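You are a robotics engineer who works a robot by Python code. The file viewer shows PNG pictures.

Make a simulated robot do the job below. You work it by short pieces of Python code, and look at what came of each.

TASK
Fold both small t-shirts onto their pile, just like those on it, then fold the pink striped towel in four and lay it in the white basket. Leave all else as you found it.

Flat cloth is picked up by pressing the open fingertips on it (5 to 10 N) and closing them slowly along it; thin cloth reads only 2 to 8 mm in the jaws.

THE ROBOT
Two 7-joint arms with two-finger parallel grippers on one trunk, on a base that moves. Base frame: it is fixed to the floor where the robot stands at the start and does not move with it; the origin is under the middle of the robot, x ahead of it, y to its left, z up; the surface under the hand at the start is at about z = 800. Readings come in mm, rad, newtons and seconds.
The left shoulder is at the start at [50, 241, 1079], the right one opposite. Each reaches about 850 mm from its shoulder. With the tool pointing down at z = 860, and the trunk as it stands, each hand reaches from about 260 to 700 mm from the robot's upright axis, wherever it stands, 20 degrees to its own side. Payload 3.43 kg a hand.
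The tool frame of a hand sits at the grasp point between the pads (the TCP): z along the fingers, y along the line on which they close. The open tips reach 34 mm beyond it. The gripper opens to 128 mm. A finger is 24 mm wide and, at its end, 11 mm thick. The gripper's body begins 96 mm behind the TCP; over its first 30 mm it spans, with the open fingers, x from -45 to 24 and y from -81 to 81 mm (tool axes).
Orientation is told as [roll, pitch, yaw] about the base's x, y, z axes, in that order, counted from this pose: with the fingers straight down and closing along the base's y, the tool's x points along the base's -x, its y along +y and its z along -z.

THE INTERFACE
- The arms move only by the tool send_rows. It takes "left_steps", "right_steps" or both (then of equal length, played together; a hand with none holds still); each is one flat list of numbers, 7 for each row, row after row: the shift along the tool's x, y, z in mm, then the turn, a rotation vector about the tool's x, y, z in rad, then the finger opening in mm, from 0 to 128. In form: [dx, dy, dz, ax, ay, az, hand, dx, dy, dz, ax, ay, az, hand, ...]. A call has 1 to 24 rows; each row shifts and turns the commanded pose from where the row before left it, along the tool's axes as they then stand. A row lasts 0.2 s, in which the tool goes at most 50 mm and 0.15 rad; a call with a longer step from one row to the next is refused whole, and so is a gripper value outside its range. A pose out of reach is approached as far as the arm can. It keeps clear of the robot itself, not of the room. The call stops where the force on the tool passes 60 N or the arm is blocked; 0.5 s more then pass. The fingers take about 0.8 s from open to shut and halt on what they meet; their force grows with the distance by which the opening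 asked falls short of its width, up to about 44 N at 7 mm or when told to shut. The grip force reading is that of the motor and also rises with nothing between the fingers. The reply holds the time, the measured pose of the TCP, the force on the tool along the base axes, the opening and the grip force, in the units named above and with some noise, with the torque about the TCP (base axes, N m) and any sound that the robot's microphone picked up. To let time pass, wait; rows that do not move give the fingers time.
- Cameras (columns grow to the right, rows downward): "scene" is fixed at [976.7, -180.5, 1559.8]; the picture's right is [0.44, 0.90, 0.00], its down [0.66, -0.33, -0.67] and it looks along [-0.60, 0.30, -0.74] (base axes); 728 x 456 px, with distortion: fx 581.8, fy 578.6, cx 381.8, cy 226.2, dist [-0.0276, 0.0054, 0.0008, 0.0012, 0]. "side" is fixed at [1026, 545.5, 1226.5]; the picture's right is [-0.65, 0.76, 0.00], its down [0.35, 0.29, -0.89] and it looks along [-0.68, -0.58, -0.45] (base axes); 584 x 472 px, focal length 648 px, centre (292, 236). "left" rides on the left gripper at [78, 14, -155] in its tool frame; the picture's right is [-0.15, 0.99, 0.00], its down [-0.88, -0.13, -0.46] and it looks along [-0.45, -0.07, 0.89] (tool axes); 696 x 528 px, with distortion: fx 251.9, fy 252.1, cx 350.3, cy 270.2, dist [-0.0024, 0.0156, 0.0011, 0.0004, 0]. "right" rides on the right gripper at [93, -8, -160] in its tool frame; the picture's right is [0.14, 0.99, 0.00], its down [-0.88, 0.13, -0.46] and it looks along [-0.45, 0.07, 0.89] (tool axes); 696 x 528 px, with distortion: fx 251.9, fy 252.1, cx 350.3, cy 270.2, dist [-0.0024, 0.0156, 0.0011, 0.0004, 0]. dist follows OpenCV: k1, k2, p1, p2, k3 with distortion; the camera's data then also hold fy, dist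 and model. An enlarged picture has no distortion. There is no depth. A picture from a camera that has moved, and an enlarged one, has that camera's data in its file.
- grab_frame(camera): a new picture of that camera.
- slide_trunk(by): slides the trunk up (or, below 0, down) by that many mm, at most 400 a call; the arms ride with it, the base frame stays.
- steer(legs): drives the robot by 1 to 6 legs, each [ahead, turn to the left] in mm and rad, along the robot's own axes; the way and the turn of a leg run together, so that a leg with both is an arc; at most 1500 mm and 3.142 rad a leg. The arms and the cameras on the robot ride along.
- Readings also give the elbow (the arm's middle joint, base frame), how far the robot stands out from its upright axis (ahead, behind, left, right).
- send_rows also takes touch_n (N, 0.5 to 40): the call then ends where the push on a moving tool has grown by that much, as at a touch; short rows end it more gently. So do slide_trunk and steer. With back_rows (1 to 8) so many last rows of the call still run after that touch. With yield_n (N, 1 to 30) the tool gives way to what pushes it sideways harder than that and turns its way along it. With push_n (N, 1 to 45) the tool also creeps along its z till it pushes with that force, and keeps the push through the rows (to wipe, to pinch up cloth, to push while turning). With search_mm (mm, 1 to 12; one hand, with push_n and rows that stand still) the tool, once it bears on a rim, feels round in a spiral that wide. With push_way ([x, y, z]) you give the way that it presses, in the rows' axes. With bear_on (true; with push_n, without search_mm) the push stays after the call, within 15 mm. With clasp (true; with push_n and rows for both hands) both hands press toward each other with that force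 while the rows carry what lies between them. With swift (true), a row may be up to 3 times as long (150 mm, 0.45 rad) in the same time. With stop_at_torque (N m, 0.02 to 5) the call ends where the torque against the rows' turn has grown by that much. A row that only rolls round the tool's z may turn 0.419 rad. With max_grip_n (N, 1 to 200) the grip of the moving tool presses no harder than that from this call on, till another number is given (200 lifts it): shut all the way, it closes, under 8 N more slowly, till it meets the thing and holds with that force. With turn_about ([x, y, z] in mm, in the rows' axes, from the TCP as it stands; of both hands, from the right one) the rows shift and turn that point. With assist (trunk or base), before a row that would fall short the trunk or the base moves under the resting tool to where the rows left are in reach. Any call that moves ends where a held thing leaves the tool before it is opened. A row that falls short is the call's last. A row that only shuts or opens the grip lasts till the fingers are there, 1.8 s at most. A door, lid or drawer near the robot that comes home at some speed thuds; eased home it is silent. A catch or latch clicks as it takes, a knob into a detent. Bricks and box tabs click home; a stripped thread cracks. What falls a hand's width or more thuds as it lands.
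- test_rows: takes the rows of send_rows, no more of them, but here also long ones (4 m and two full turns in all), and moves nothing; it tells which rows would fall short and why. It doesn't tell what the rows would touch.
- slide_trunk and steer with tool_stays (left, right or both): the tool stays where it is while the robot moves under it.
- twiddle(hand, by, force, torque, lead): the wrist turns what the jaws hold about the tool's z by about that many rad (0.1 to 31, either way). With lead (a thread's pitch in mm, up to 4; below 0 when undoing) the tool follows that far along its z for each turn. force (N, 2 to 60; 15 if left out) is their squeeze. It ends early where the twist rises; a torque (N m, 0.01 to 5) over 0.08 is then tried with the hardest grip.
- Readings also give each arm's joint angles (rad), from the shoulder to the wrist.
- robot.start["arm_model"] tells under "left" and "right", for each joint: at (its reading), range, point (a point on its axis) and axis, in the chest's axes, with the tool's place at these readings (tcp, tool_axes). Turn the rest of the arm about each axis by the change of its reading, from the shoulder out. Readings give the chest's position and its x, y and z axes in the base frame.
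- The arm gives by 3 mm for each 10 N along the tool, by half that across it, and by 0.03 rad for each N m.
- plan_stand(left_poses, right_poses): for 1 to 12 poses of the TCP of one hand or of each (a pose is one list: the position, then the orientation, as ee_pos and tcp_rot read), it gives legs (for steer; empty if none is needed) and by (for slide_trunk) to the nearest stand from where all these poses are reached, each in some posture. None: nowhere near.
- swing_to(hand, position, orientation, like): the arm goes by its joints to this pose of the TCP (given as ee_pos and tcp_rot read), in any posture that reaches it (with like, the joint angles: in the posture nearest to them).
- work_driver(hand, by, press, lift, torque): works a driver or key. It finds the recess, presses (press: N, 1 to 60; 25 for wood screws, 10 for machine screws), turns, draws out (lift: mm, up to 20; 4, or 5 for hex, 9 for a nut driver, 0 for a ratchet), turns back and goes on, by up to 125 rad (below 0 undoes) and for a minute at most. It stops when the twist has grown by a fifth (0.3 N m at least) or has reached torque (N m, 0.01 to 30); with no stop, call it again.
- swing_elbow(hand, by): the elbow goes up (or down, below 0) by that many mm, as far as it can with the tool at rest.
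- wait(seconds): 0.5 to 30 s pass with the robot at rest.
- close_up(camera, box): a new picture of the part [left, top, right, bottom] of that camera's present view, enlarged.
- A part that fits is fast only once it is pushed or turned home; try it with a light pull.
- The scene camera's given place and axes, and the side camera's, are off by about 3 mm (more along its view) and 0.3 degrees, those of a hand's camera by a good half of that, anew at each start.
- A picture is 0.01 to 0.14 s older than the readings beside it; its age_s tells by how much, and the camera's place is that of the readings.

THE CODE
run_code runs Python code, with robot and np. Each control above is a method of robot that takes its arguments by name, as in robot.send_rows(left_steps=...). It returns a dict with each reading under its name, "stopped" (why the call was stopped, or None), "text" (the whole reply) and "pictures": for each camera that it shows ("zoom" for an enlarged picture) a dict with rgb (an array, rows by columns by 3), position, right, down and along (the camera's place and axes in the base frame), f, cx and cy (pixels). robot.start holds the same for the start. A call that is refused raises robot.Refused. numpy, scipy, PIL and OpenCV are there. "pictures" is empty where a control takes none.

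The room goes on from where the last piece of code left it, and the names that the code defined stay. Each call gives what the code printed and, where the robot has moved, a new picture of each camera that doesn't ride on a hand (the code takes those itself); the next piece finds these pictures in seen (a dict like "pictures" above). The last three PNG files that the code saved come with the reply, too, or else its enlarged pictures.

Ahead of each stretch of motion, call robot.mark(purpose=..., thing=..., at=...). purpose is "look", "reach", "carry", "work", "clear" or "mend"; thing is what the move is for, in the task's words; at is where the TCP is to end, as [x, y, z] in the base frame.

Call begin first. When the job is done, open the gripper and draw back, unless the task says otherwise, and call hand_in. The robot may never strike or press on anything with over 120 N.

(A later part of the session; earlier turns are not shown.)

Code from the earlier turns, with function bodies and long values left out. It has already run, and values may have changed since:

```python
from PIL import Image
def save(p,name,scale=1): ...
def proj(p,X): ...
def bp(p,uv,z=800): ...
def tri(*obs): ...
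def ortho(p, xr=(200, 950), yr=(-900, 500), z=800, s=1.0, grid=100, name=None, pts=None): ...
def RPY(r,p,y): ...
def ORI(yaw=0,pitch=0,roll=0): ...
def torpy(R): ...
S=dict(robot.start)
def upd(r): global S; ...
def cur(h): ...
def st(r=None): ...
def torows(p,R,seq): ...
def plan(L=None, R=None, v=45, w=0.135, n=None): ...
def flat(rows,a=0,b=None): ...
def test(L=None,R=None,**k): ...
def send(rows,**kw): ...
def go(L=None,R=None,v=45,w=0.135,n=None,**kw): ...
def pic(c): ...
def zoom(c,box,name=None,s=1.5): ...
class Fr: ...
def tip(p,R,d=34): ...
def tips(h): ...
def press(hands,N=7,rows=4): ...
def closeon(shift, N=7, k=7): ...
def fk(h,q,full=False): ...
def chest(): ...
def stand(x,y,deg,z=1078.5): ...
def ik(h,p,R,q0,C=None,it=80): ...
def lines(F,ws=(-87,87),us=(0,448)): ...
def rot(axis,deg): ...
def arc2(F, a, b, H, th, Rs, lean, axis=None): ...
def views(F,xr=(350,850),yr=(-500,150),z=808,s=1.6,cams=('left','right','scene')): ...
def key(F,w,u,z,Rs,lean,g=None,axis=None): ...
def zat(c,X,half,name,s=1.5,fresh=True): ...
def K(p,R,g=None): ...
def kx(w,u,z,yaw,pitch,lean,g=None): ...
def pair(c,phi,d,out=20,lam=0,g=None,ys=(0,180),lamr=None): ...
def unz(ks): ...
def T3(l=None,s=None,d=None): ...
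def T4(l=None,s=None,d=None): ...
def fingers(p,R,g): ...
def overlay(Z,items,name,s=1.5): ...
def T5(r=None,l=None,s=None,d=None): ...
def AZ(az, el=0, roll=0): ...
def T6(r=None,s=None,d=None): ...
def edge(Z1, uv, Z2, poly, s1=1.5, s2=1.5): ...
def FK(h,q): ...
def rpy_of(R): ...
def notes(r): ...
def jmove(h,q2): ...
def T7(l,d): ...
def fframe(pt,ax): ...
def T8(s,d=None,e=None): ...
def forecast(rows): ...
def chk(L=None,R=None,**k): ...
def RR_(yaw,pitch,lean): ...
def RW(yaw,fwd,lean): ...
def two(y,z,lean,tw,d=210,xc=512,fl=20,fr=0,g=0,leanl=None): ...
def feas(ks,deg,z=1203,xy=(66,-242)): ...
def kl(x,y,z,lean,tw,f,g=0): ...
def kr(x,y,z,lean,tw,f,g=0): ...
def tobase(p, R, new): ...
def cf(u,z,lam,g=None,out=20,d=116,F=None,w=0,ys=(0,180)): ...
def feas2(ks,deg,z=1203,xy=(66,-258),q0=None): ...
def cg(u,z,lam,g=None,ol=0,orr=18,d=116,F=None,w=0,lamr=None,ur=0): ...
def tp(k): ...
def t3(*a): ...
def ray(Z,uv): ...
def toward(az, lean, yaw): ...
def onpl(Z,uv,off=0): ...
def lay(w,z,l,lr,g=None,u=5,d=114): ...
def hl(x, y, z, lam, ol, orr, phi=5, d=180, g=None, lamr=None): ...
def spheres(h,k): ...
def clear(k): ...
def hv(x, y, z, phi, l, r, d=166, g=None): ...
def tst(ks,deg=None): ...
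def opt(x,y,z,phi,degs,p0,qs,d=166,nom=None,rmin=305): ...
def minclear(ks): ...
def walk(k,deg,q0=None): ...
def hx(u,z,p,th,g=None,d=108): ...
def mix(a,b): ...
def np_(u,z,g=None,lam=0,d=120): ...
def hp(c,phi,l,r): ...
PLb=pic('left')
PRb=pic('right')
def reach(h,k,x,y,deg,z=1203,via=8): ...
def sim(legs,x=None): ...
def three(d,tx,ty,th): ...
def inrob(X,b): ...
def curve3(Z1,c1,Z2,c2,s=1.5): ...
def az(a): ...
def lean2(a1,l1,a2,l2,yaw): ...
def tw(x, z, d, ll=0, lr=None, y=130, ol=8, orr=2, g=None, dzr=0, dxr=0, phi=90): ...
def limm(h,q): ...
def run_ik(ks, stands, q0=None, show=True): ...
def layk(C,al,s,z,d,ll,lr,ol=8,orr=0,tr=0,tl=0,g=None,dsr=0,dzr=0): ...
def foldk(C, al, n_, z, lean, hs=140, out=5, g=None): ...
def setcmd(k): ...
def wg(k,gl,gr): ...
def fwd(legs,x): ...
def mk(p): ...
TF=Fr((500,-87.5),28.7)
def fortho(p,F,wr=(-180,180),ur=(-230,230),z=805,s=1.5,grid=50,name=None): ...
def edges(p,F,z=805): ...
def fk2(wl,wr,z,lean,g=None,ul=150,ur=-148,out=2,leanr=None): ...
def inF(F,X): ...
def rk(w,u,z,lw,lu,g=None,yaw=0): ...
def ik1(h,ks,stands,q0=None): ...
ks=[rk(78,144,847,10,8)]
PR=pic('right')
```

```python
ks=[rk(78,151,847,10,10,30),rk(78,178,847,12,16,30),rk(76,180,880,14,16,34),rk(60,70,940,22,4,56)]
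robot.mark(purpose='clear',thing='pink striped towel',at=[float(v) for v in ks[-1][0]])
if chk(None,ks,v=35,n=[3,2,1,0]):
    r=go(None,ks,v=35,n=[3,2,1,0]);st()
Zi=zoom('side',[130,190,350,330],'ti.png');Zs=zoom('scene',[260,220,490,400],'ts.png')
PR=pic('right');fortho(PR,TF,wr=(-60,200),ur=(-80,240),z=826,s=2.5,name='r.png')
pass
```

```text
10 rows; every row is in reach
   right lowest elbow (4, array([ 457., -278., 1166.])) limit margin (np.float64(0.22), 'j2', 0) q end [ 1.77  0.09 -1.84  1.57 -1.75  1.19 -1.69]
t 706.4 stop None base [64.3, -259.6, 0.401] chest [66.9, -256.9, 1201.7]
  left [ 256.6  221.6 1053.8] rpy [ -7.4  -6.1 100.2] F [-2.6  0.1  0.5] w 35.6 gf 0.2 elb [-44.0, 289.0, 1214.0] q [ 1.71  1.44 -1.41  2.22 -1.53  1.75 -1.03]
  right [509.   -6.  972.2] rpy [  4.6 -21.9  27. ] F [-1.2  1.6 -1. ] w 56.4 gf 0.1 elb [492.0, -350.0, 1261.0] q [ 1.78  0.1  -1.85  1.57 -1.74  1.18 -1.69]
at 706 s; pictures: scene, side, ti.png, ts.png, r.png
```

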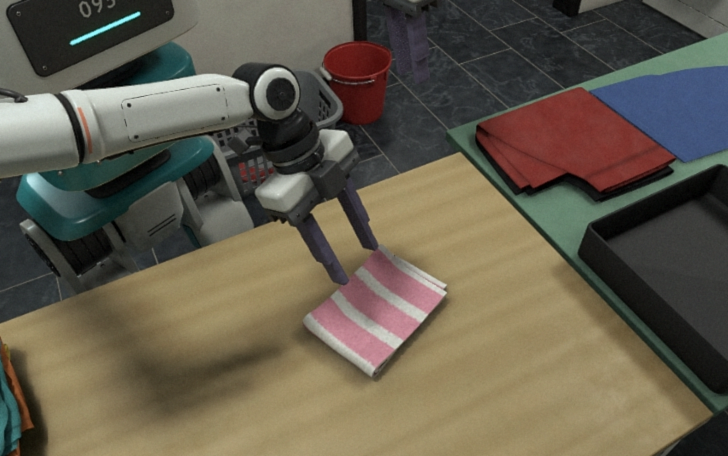

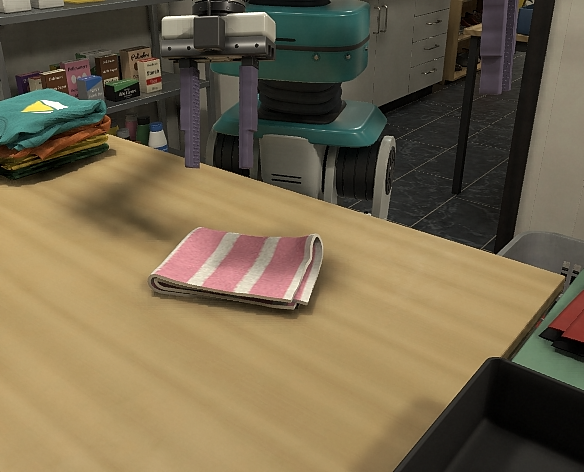

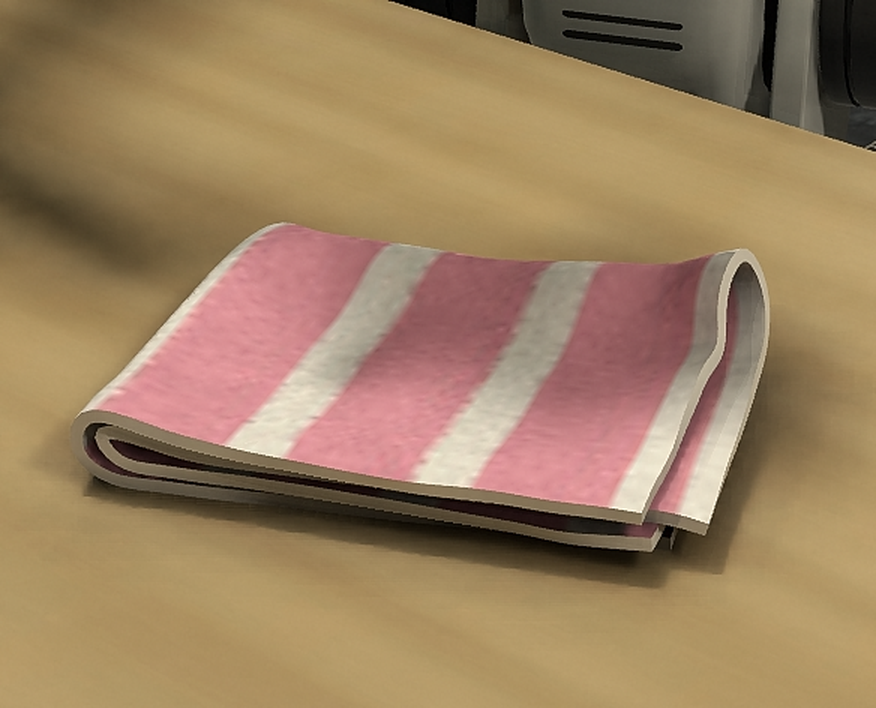

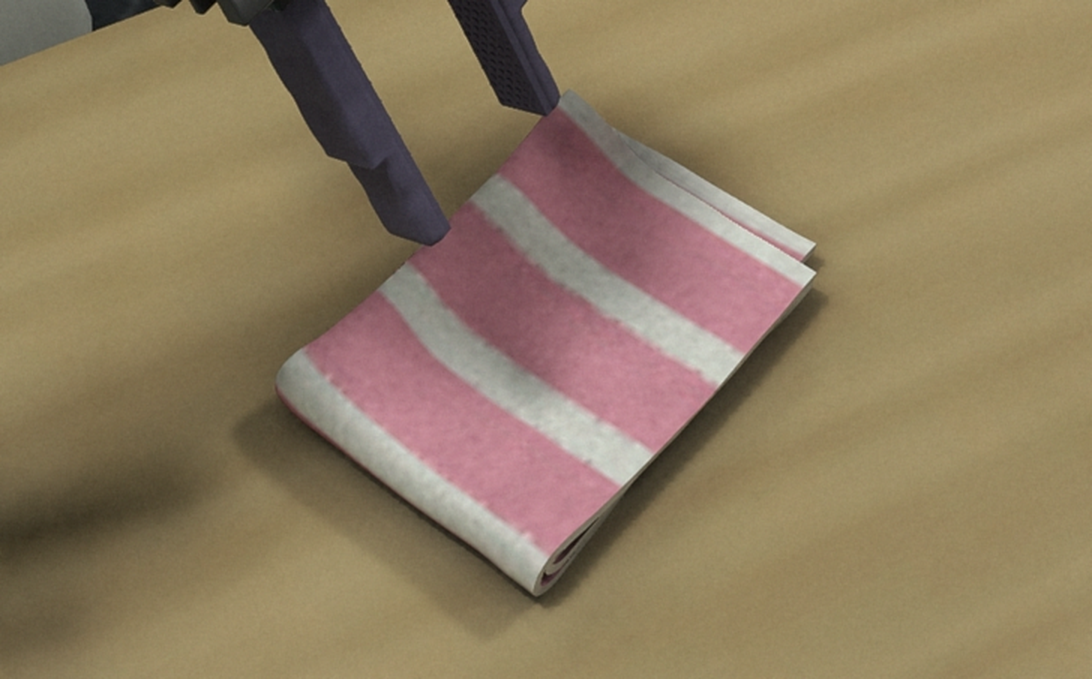

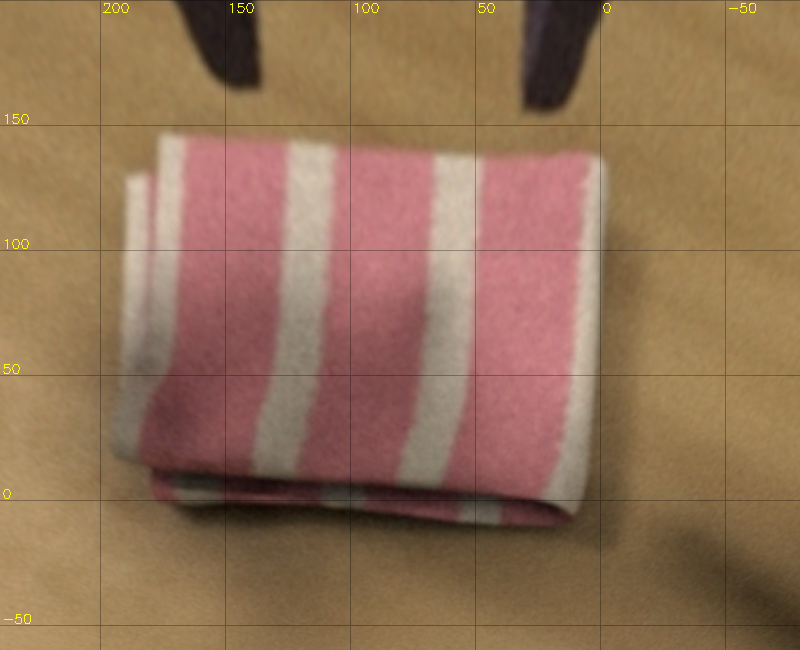

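```python
ks=[rk(70,17,868,17,16,42,yaw=-4),rk(73,20,821,16,18,42,yaw=-4)]
robot.mark(purpose='reach',thing='pink striped towel, folded edge',at=[float(v) for v in ks[-1][0]])
if chk(None,ks,v=[35,24]):
    r=go(None,ks,v=[35,24]);st()
Zi=zoom('side',[120,180,340,330],'ti.png');Zs=zoom('scene',[260,250,460,400],'ts.png');Zr=zat('right',TF(70,25,820),150,'r.png')
```

```text
5 rows; every row is in reach
   right lowest elbow (4, array([ 514., -422., 1173.])) limit margin (np.float64(0.59), 'j2', 0) q end [ 1.5   0.34 -1.9   1.51 -1.77  0.82 -1.85]
t 707.9 stop None base [64.3, -259.6, 0.401] chest [66.7, -256.8, 1201.7]
  left [ 256.6  221.7 1053.9] rpy [ -7.4  -6.1 100.2] F [-3.   0.4  0.4] w 35.6 gf 0.1 elb [-44.0, 289.0, 1214.0] q [ 1.71  1.43 -1.41  2.22 -1.53  1.75 -1.03]
  right [551.9 -47.8 852.4] rpy [ 19.2 -14.2  19.9] F [-0.1  1.2  1.9] w 42.6 gf 0.1 elb [514.0, -422.0, 1172.0] q [ 1.49  0.34 -1.89  1.51 -1.78  0.83 -1.86]
at 708 s; pictures: scene, side, ti.png, ts.png, r.png
```

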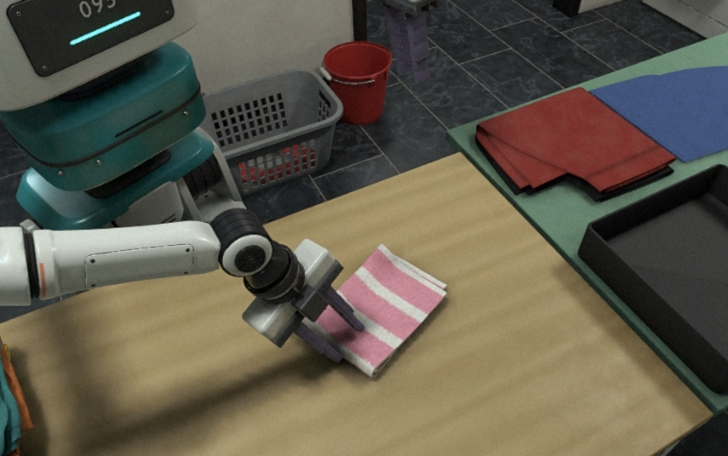

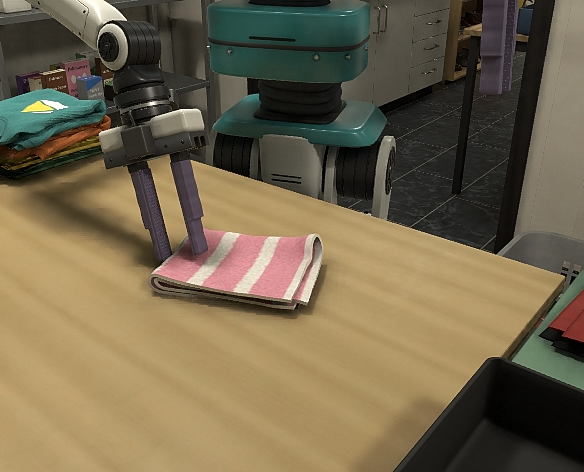

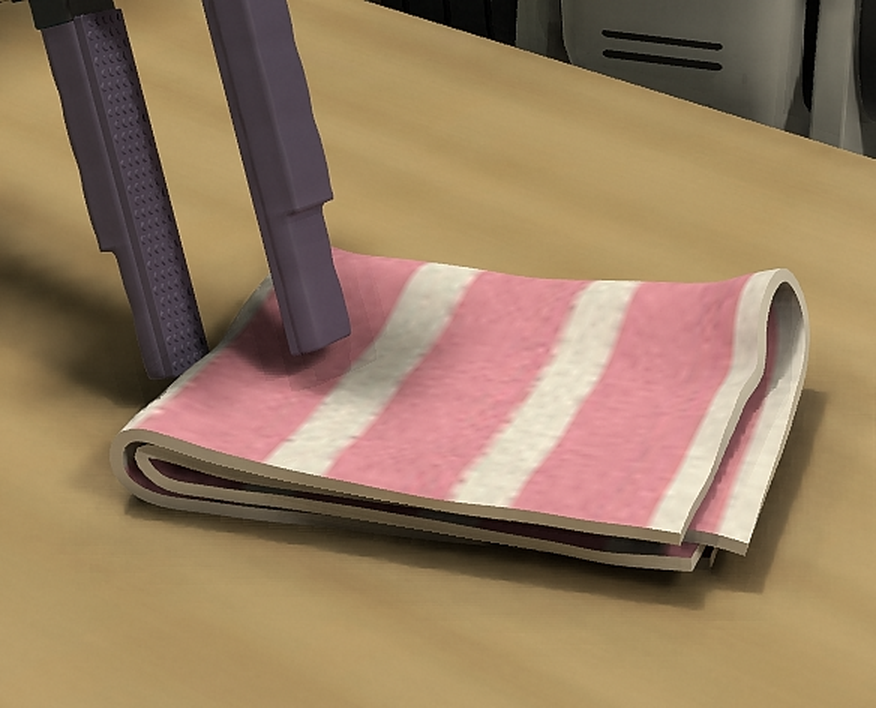

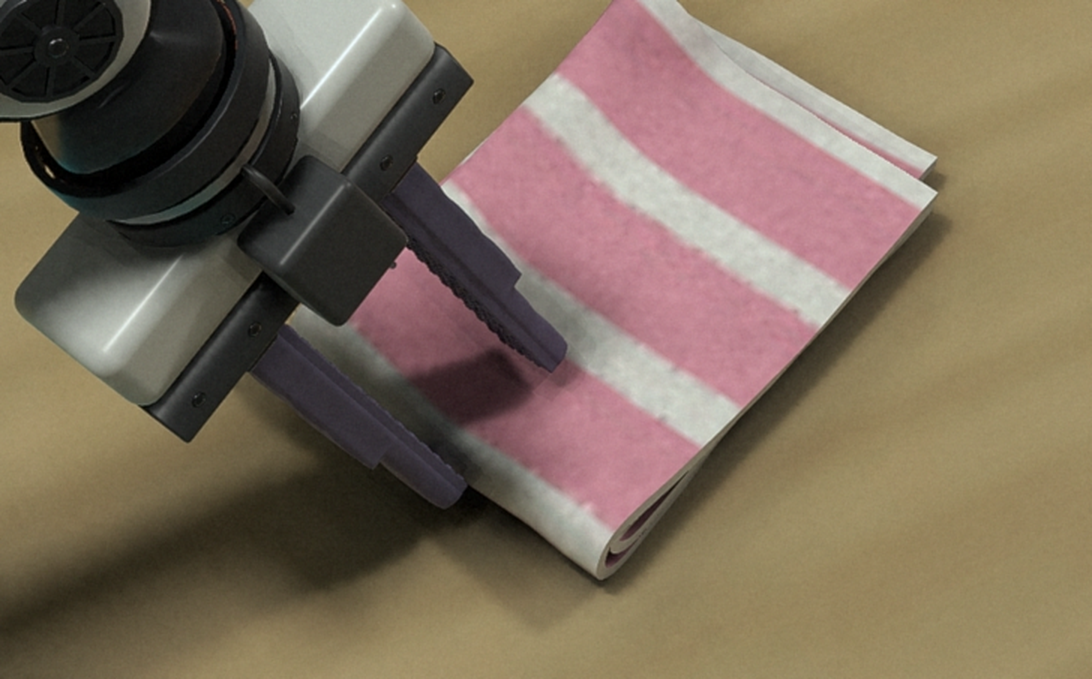

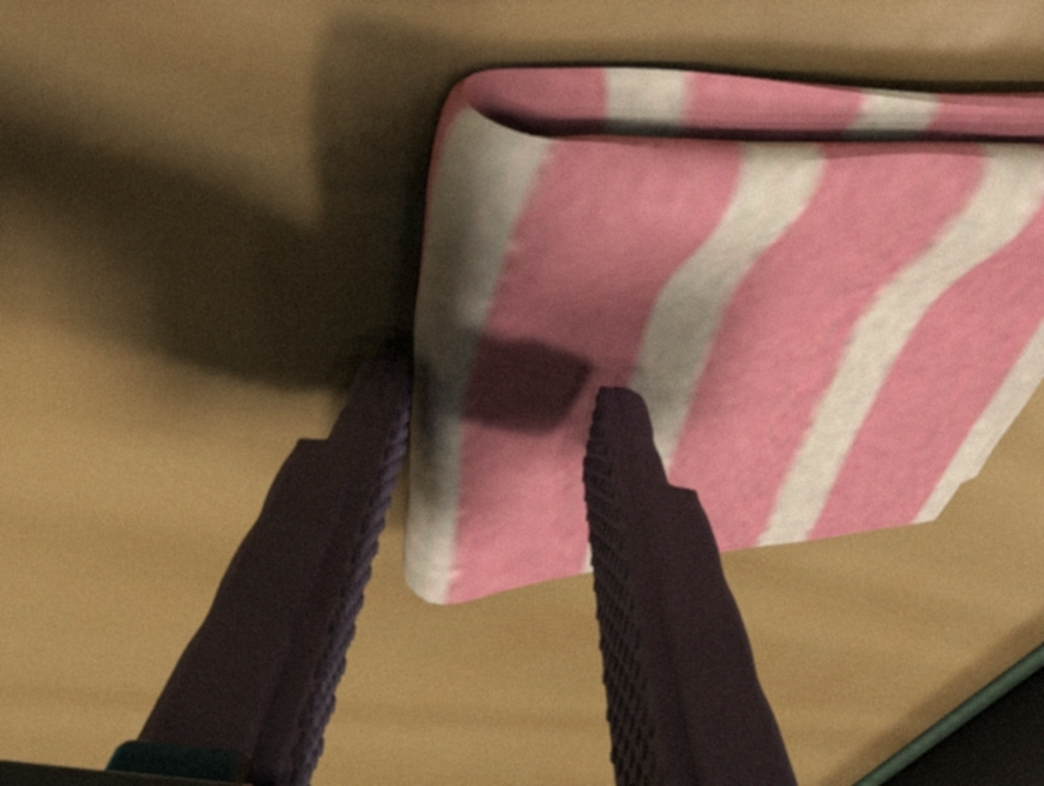

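```python
r=press(['right'],7,5);print(inF(TF,tips('right')),S['right_ft_force'],S['right_grip_width'])
rows={'right':[[0,2,0,0,0,0,42-28*(i+1)/6] for i in range(6)]+[[0,.5,0,0,0,0,7],[0,0,0,0,0,0,0],[0,0,0,0,0,0,0],[0,0,0,0,0,0,0]]}
r=send(rows,push_n=7);st();print(inF(TF,tips('right')))
Zi=zoom('side',[120,180,340,330],'ti.png');Zs=zoom('scene',[260,250,460,400],'ts.png');Zr=zat('right',TF(70,25,820),150,'r.png')
```

```text
[ 75.7  21.2 815.8] [0.1, 1.4, 2.3] 42.6
t 717.5 stop None base [64.3, -259.6, 0.401] chest [66.4, -257.2, 1201.7]
  left [ 256.2  221.3 1054.1] rpy [ -7.4  -6.2 100.2] F [-1.8  0.4  0.7] w 35.6 gf 0.1 elb [-44.0, 289.0, 1214.0] q [ 1.71  1.43 -1.41  2.22 -1.53  1.75 -1.03]
  right [548.8 -30.5 843.2] rpy [ 19.6 -14.   19.8] F [-0.6 -0.5  8.2] w 8.2 gf 16.2 elb [510.0, -404.0, 1163.0] q [ 1.46  0.28 -1.88  1.44 -1.78  0.82 -1.86]
[ 79.6  36.6 812.1]
at 718 s; pictures: scene, side, ti.png, ts.png, r.png
```

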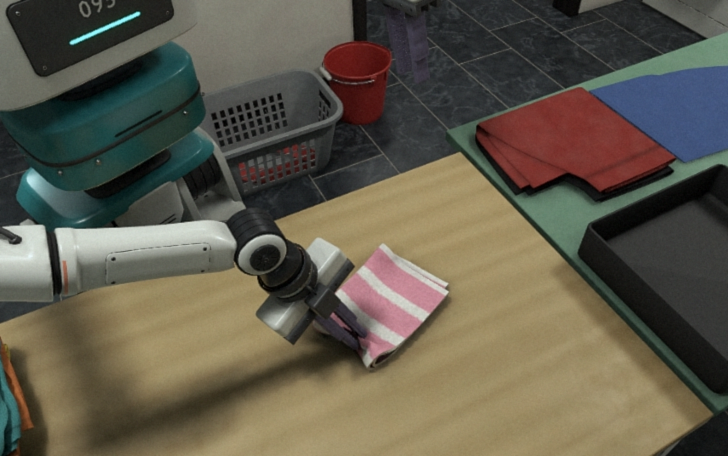

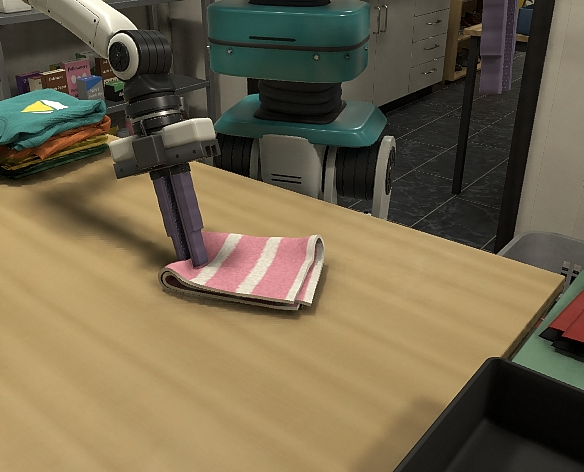

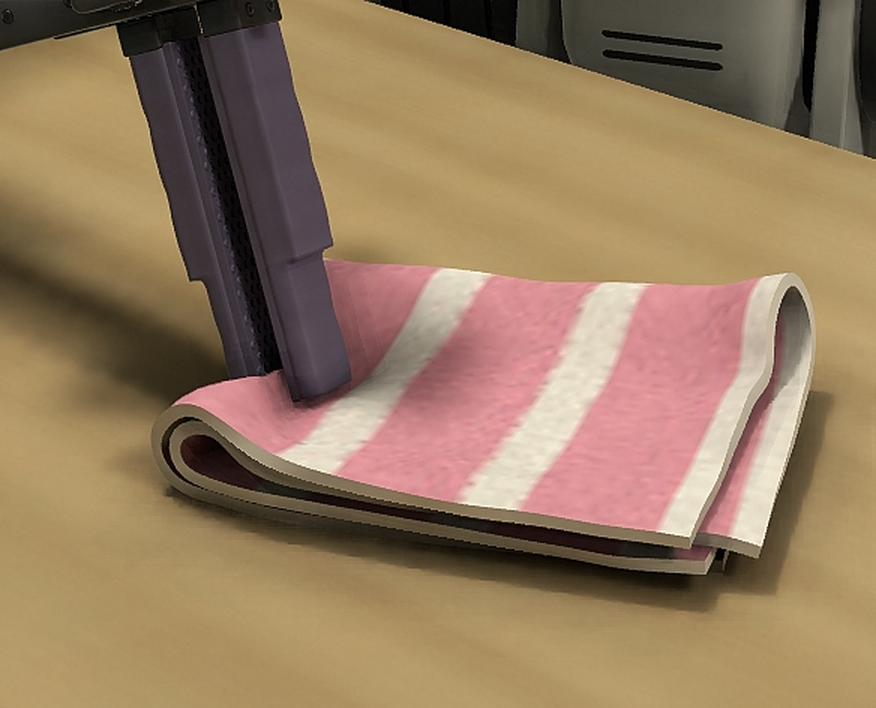

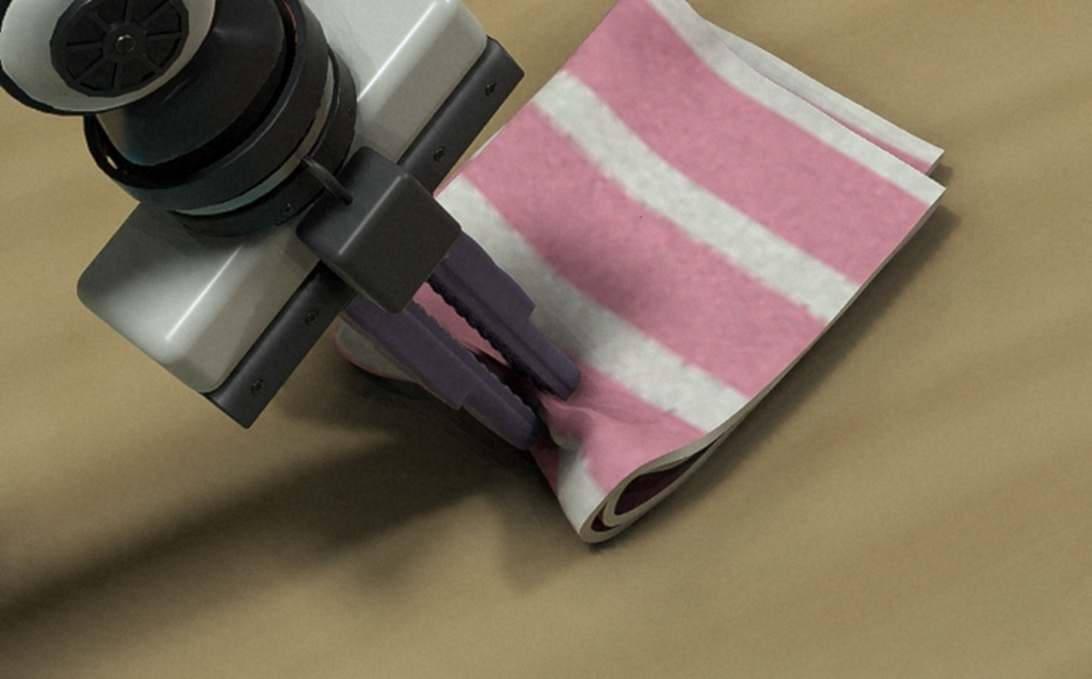

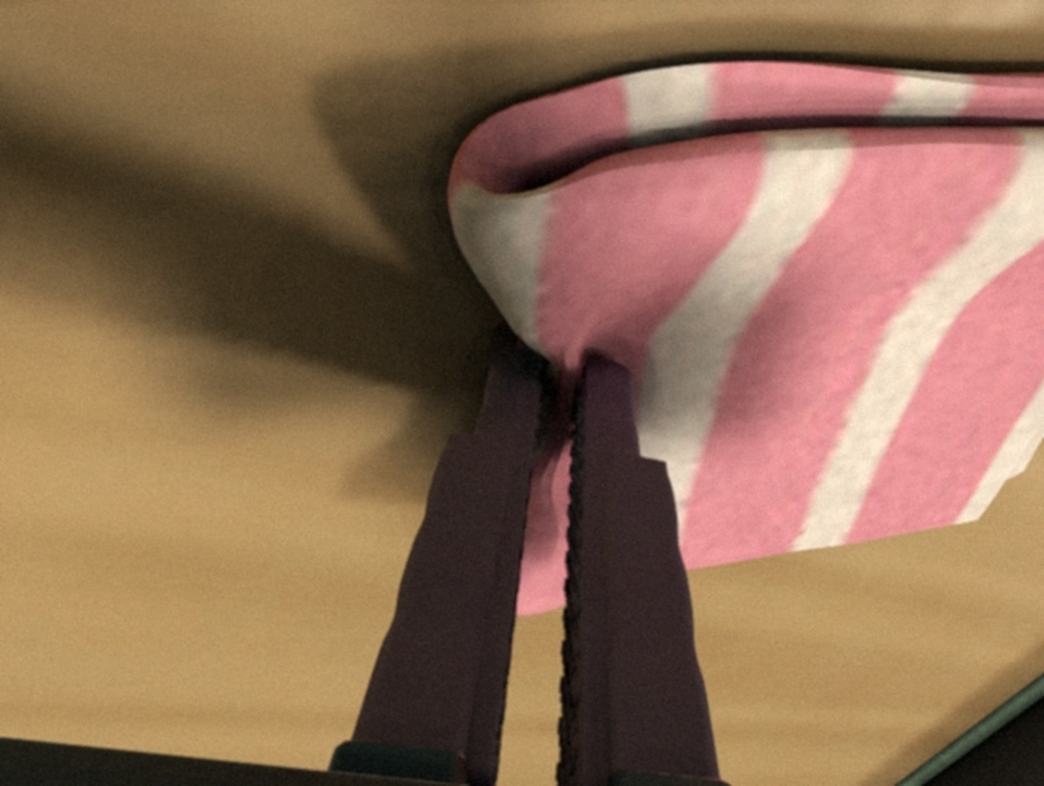

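```python
ks=[rk(79,52,880,16,14,yaw=-4),rk(76,70,960,16,8,yaw=-4),rk(72,60,1040,16,4,yaw=-4)]
robot.mark(purpose='carry',thing='pink striped towel to the white basket',at=[770,-620,865])
if chk(None,ks,v=26):
    r=go(None,ks,v=26);st()
Zi=zoom('side',[110,40,390,310],'ti.png');Zs=zoom('scene',[220,140,480,400],'ts.png');PR=pic('right');Zr=zat('right',TF(70,60,950),220,'r.png')
```

```text
11 rows; every row is in reach
   right lowest elbow (0, array([ 510., -399., 1177.])) limit margin (np.float64(0.49), 'j2', 10) q end [ 1.89  0.09 -1.69  1.36 -1.47  1.38 -1.89]
t 720.2 stop None base [64.3, -259.6, 0.401] chest [66.9, -256.8, 1201.7]
  left [ 256.7  221.7 1053.9] rpy [ -7.4  -6.1 100.2] F [-1.9  0.1  1.4] w 35.6 gf 0.1 elb [-44.0, 289.0, 1214.0] q [ 1.71  1.43 -1.41  2.22 -1.53  1.75 -1.03]
  right [ 526.4   -5.9 1069.6] rpy [  5.  -15.4  23.5] F [-0.4  0.9 -2. ] w 7.9 gf 14.6 elb [483.0, -350.0, 1293.0] q [ 1.88  0.09 -1.68  1.36 -1.48  1.39 -1.89]
at 722 s; pictures: scene, side, ti.png, ts.png, r.png
```

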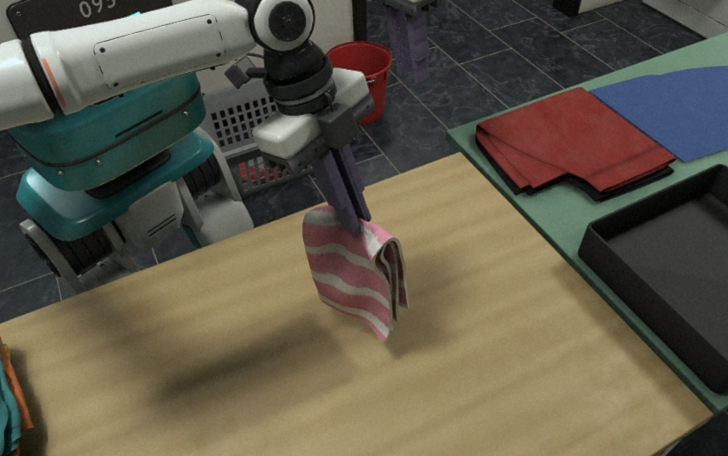

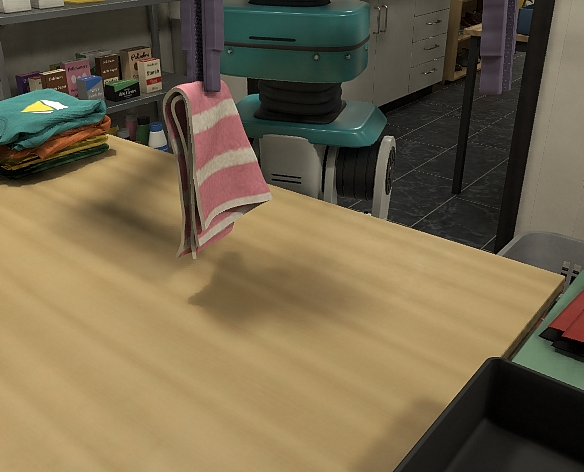

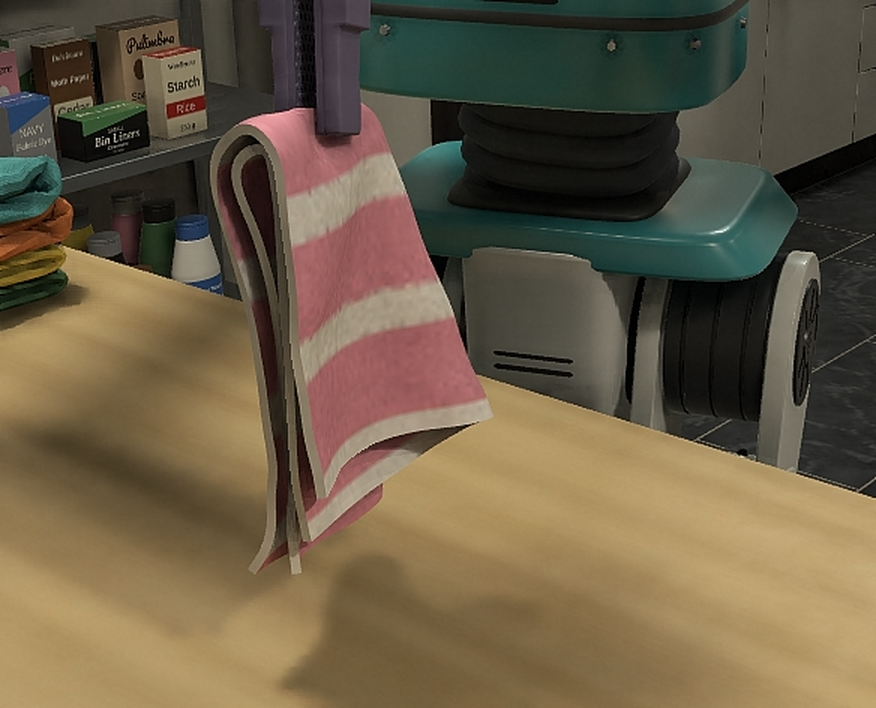

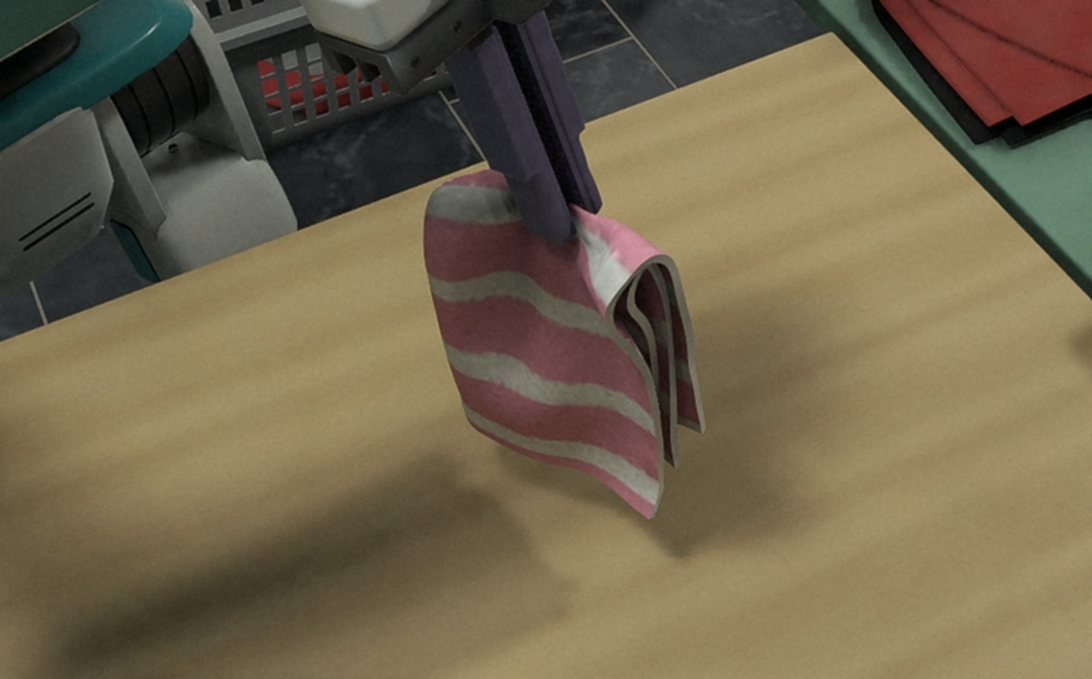

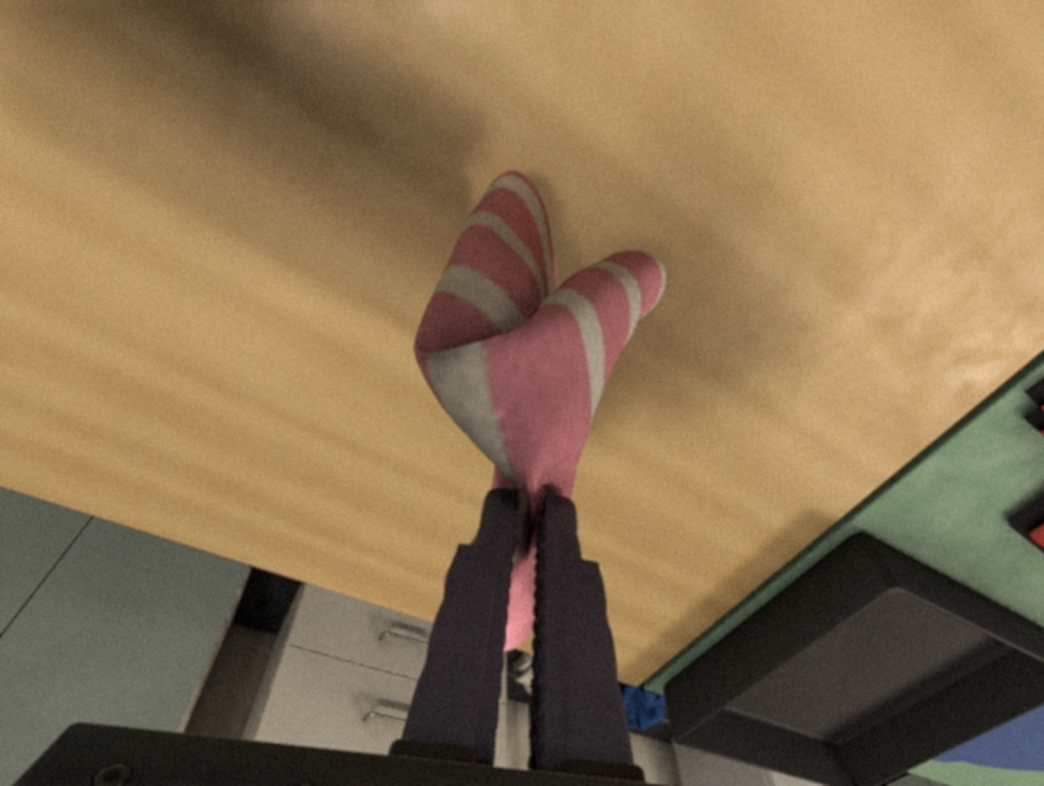

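```python
t0=tips('right');print(inF(TF,t0))
for nm,a,b in [('L1 far',(652,517),(250,571)),('L4 far',(703,432),(320,498)),('L3 far',(675,465),(306,541))]:
    X,e_=t3((Zs,a),(Zi,b));print(nm,inF(TF,X)-inF(TF,t0),e_)
X,e_=t3((Zr,(512,173)),(Zs,(468,420)));print('L1 near',inF(TF,X)-inF(TF,t0),e_)
X,e_=t3((Zr,(660,265)),(Zi,(491,412)));print('L4 near',inF(TF,X)-inF(TF,t0),e_)
legs=[[44.,float(np.radians(-7)-S['robot x, y, heading'][2])]];sim(legs)
r=upd(robot.steer(legs=legs));notes(r);st()
PR=pic('right');Image.fromarray(PR['rgb']).resize((1044,792)).save('r.png')
```

```text
[  71.6   61.  1036.9]
L1 far [  71.1  -19.5 -173.6] [4.6, 4.6]
L4 far [  77.4   16.9 -131.3] [3.6, 3.6]
L3 far [  68.     6.1 -157.7] [4.1, 4.1]
L1 near [ -66.8   -8.  -202.8] [0.3, 0.3]
L4 near [ -43.9   62.9 -141.2] [3.0, 3.0]
110 -251 -7.0
  ! stops so far: 3
t 724.7 stop None base [106.1, -250.6, -0.119] chest [110.0, -249.9, 1201.7]
  left [ 512.2   70.9 1053.5] rpy [-7.4 -6.2 70.5] F [-1.5  0.4  0.8] w 35.6 gf 0.1 elb [285.0, 278.0, 1214.0] q [ 1.71  1.43 -1.4   2.22 -1.53  1.75 -1.02]
  right [ 633.9 -260.  1069.7] rpy [  4.9 -15.5  -6.5] F [ 1.1  0.4 -0.4] w 7.9 gf 13.2 elb [425.0, -537.0, 1293.0] q [ 1.88  0.09 -1.68  1.36 -1.48  1.39 -1.88]
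at 725 s; pictures: scene, side, r.png
```

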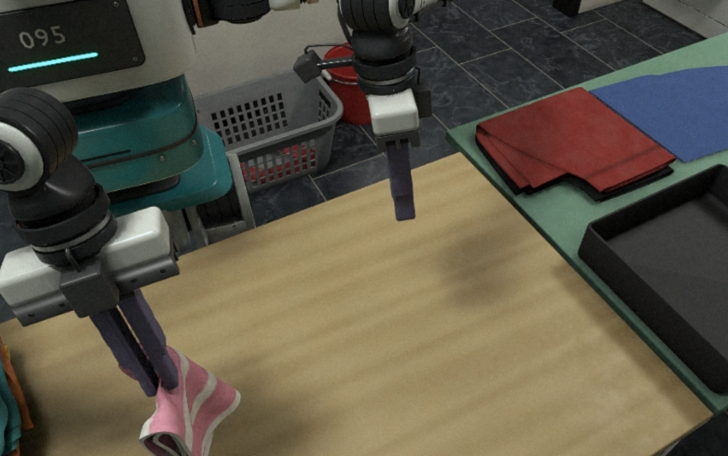

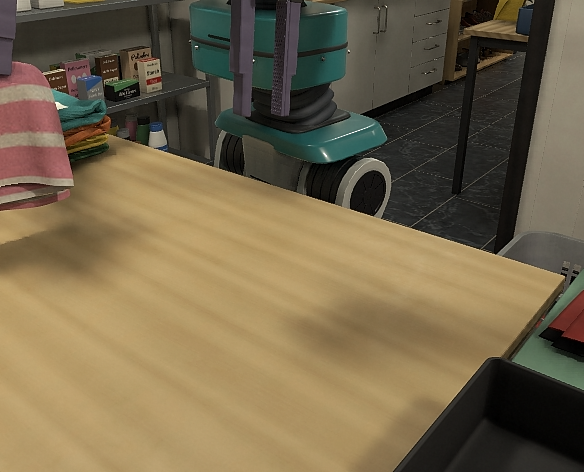

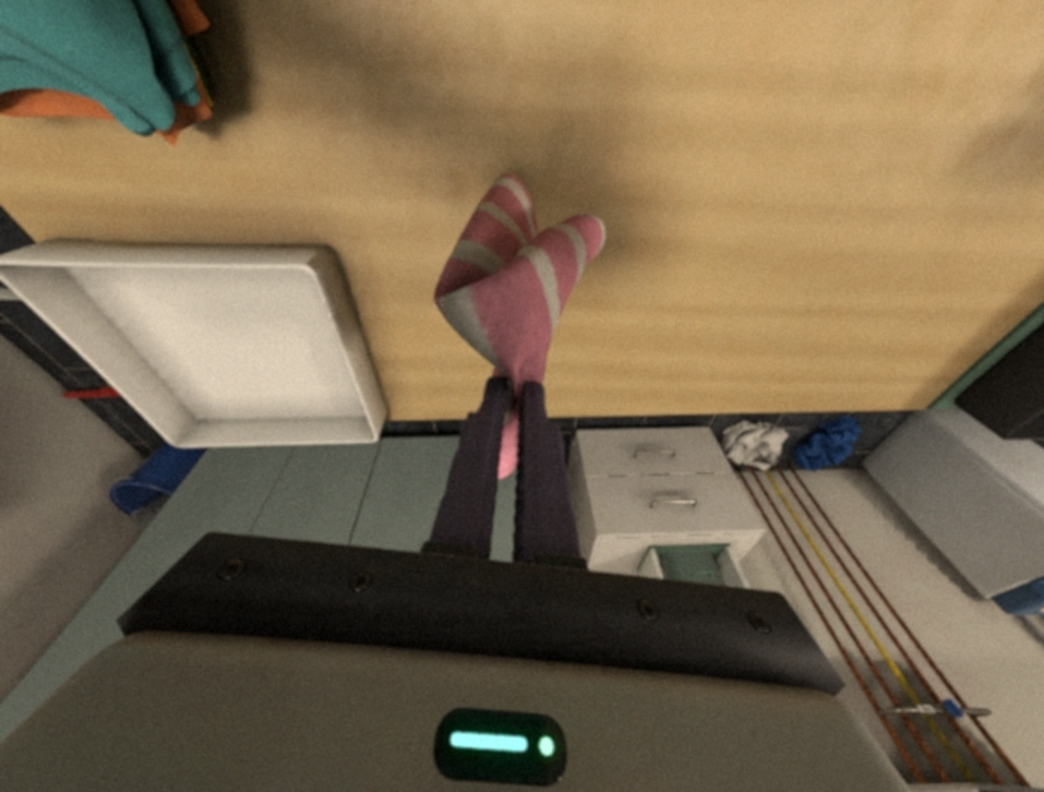

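```python
for nm,a,b,c_3 in [('far -y',(94,243),(851,466),(176,447)),('near +y',(326,441),(739,227),(312,262)),('far +y',(159,462),(897,264),(380,440))]:
    print(nm,t3((PLb,a),(PRb,b),(PR,c_3)))
print('foot far +y',bp(PR,np.array((387,418))/1.5,800).round(),'foot near +y',bp(PR,np.array((333,246))/1.5,800).round(),'foot near -y',bp(PR,np.array((48,240))/1.5,800).round())
print('inner floor far -y',t3((PLb,(146,262)),(PRb,(815,447)),(PR,(198,420))))
for z in (852,): Image.fromarray(np.hstack([ortho(p,(600,940),(-730,-390),z=z,s=1.3,grid=50) for p in (PLb,PRb,PR)])).save('b.png')
```

```text
far -y (array([ 896.6, -682.1,  854.7]), [3.2, 2.8, 0.4])
near +y (array([ 650.7, -436.3,  854.4]), [1.9, 3.2, 2.8])
far +y (array([ 887.8, -426.4,  852.6]), [1.5, 1.8, 0.3])
foot far +y [ 899. -431.  800.] foot near +y [ 654. -436.  800.] foot near -y [ 662. -692.  800.]
inner floor far -y (array([ 882.1, -668.3,  818.9]), [1.9, 0.5, 1.6])
at 725 s; pictures: b.png
```

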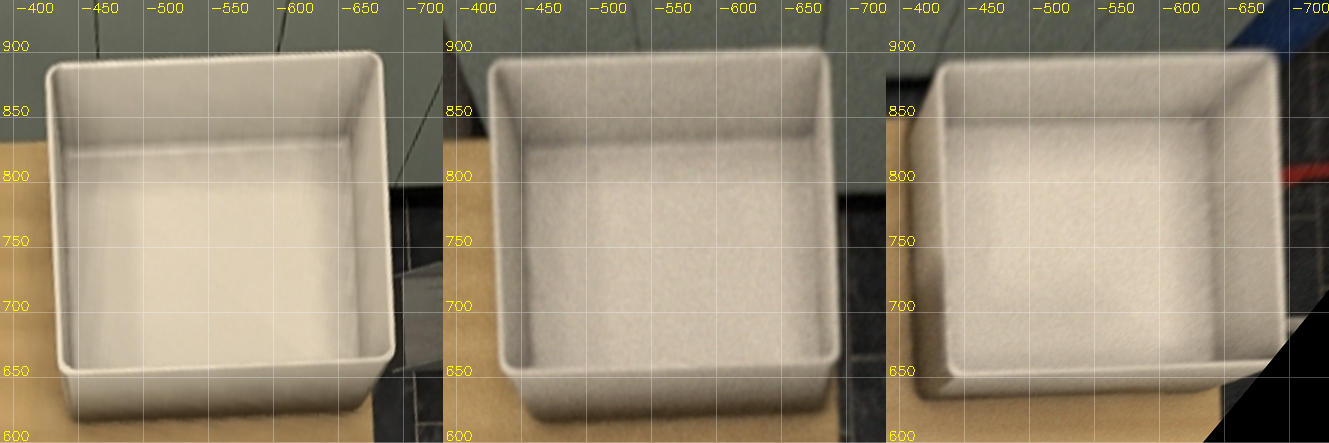

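```python
BF=Fr((777,-560),2.3);ZB=rot((0,0,1),2.3)
def bk(u,z,lu,lw=16,w=-12,g=None): return K(BF(w,u,z),ZB@RW(0,lw,lu),g)
k1=[K((700,-350,1072),ZB@RW(-4,16,3)),bk(97,1062,2),bk(92,1005,2),bk(72,984,5),bk(48,950,8)]
k2=[bk(8,902,12),bk(-36,862,16,lw=18),bk(-66,832,18,lw=19)]
chk(None,k1+k2,v=45)
if chk(None,k1,v=[38,30,20,14,16]):
    r=go(None,k1,v=[38,30,20,14,16]);st();print(inF(BF,tips('right')))
PR=pic('right');Zr=zat('right',BF(-12,40,860),230,'r.png');PL=pic('left');Zl=zat('left',BF(0,20,860),70,'tl.png')
```

```text
15 rows; right hand would fall short: row 13, 14, 15 (row 13: joint 7 at its end (1 is at the shoulder); short by 13.0 mm and 0.017 rad; another posture of the arm reaches the last pose; with assist the robot looks for a place from which the rows are in reach)
   right lowest elbow (14, array([ 349., -697., 1112.])) limit margin (np.float64(0.02), 'j7', 12) q end [ 1.18  0.66 -1.2   0.9  -1.69  1.1  -2.98]
17 rows; every row is in reach
   right lowest elbow (16, array([ 404., -643., 1215.])) limit margin (np.float64(0.21), 'j7', 16) q end [ 1.62  0.44 -1.67  0.94 -1.45  1.23 -2.79]
t 732.2 stop None base [106.3, -250.6, -0.119] chest [110.3, -250.3, 1201.7]
  left [ 512.7   70.4 1053.5] rpy [-7.4 -6.1 70.5] F [-2.2  1.7  0.2] w 35.6 gf 0.0 elb [285.0, 278.0, 1214.0] q [ 1.71  1.43 -1.4   2.22 -1.53  1.75 -1.02]
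  right [ 754.5 -518.1  981.9] rpy [  8.1 -15.8  -0.2] F [-0.1  1.9  1.7] w 7.6 gf 13.5 elb [405.0, -643.0, 1212.0] q [ 1.61  0.44 -1.64  0.94 -1.48  1.24 -2.79]
[-11.4  47.1 949.5]
at 733 s; pictures: scene, side, r.png, tl.png
```

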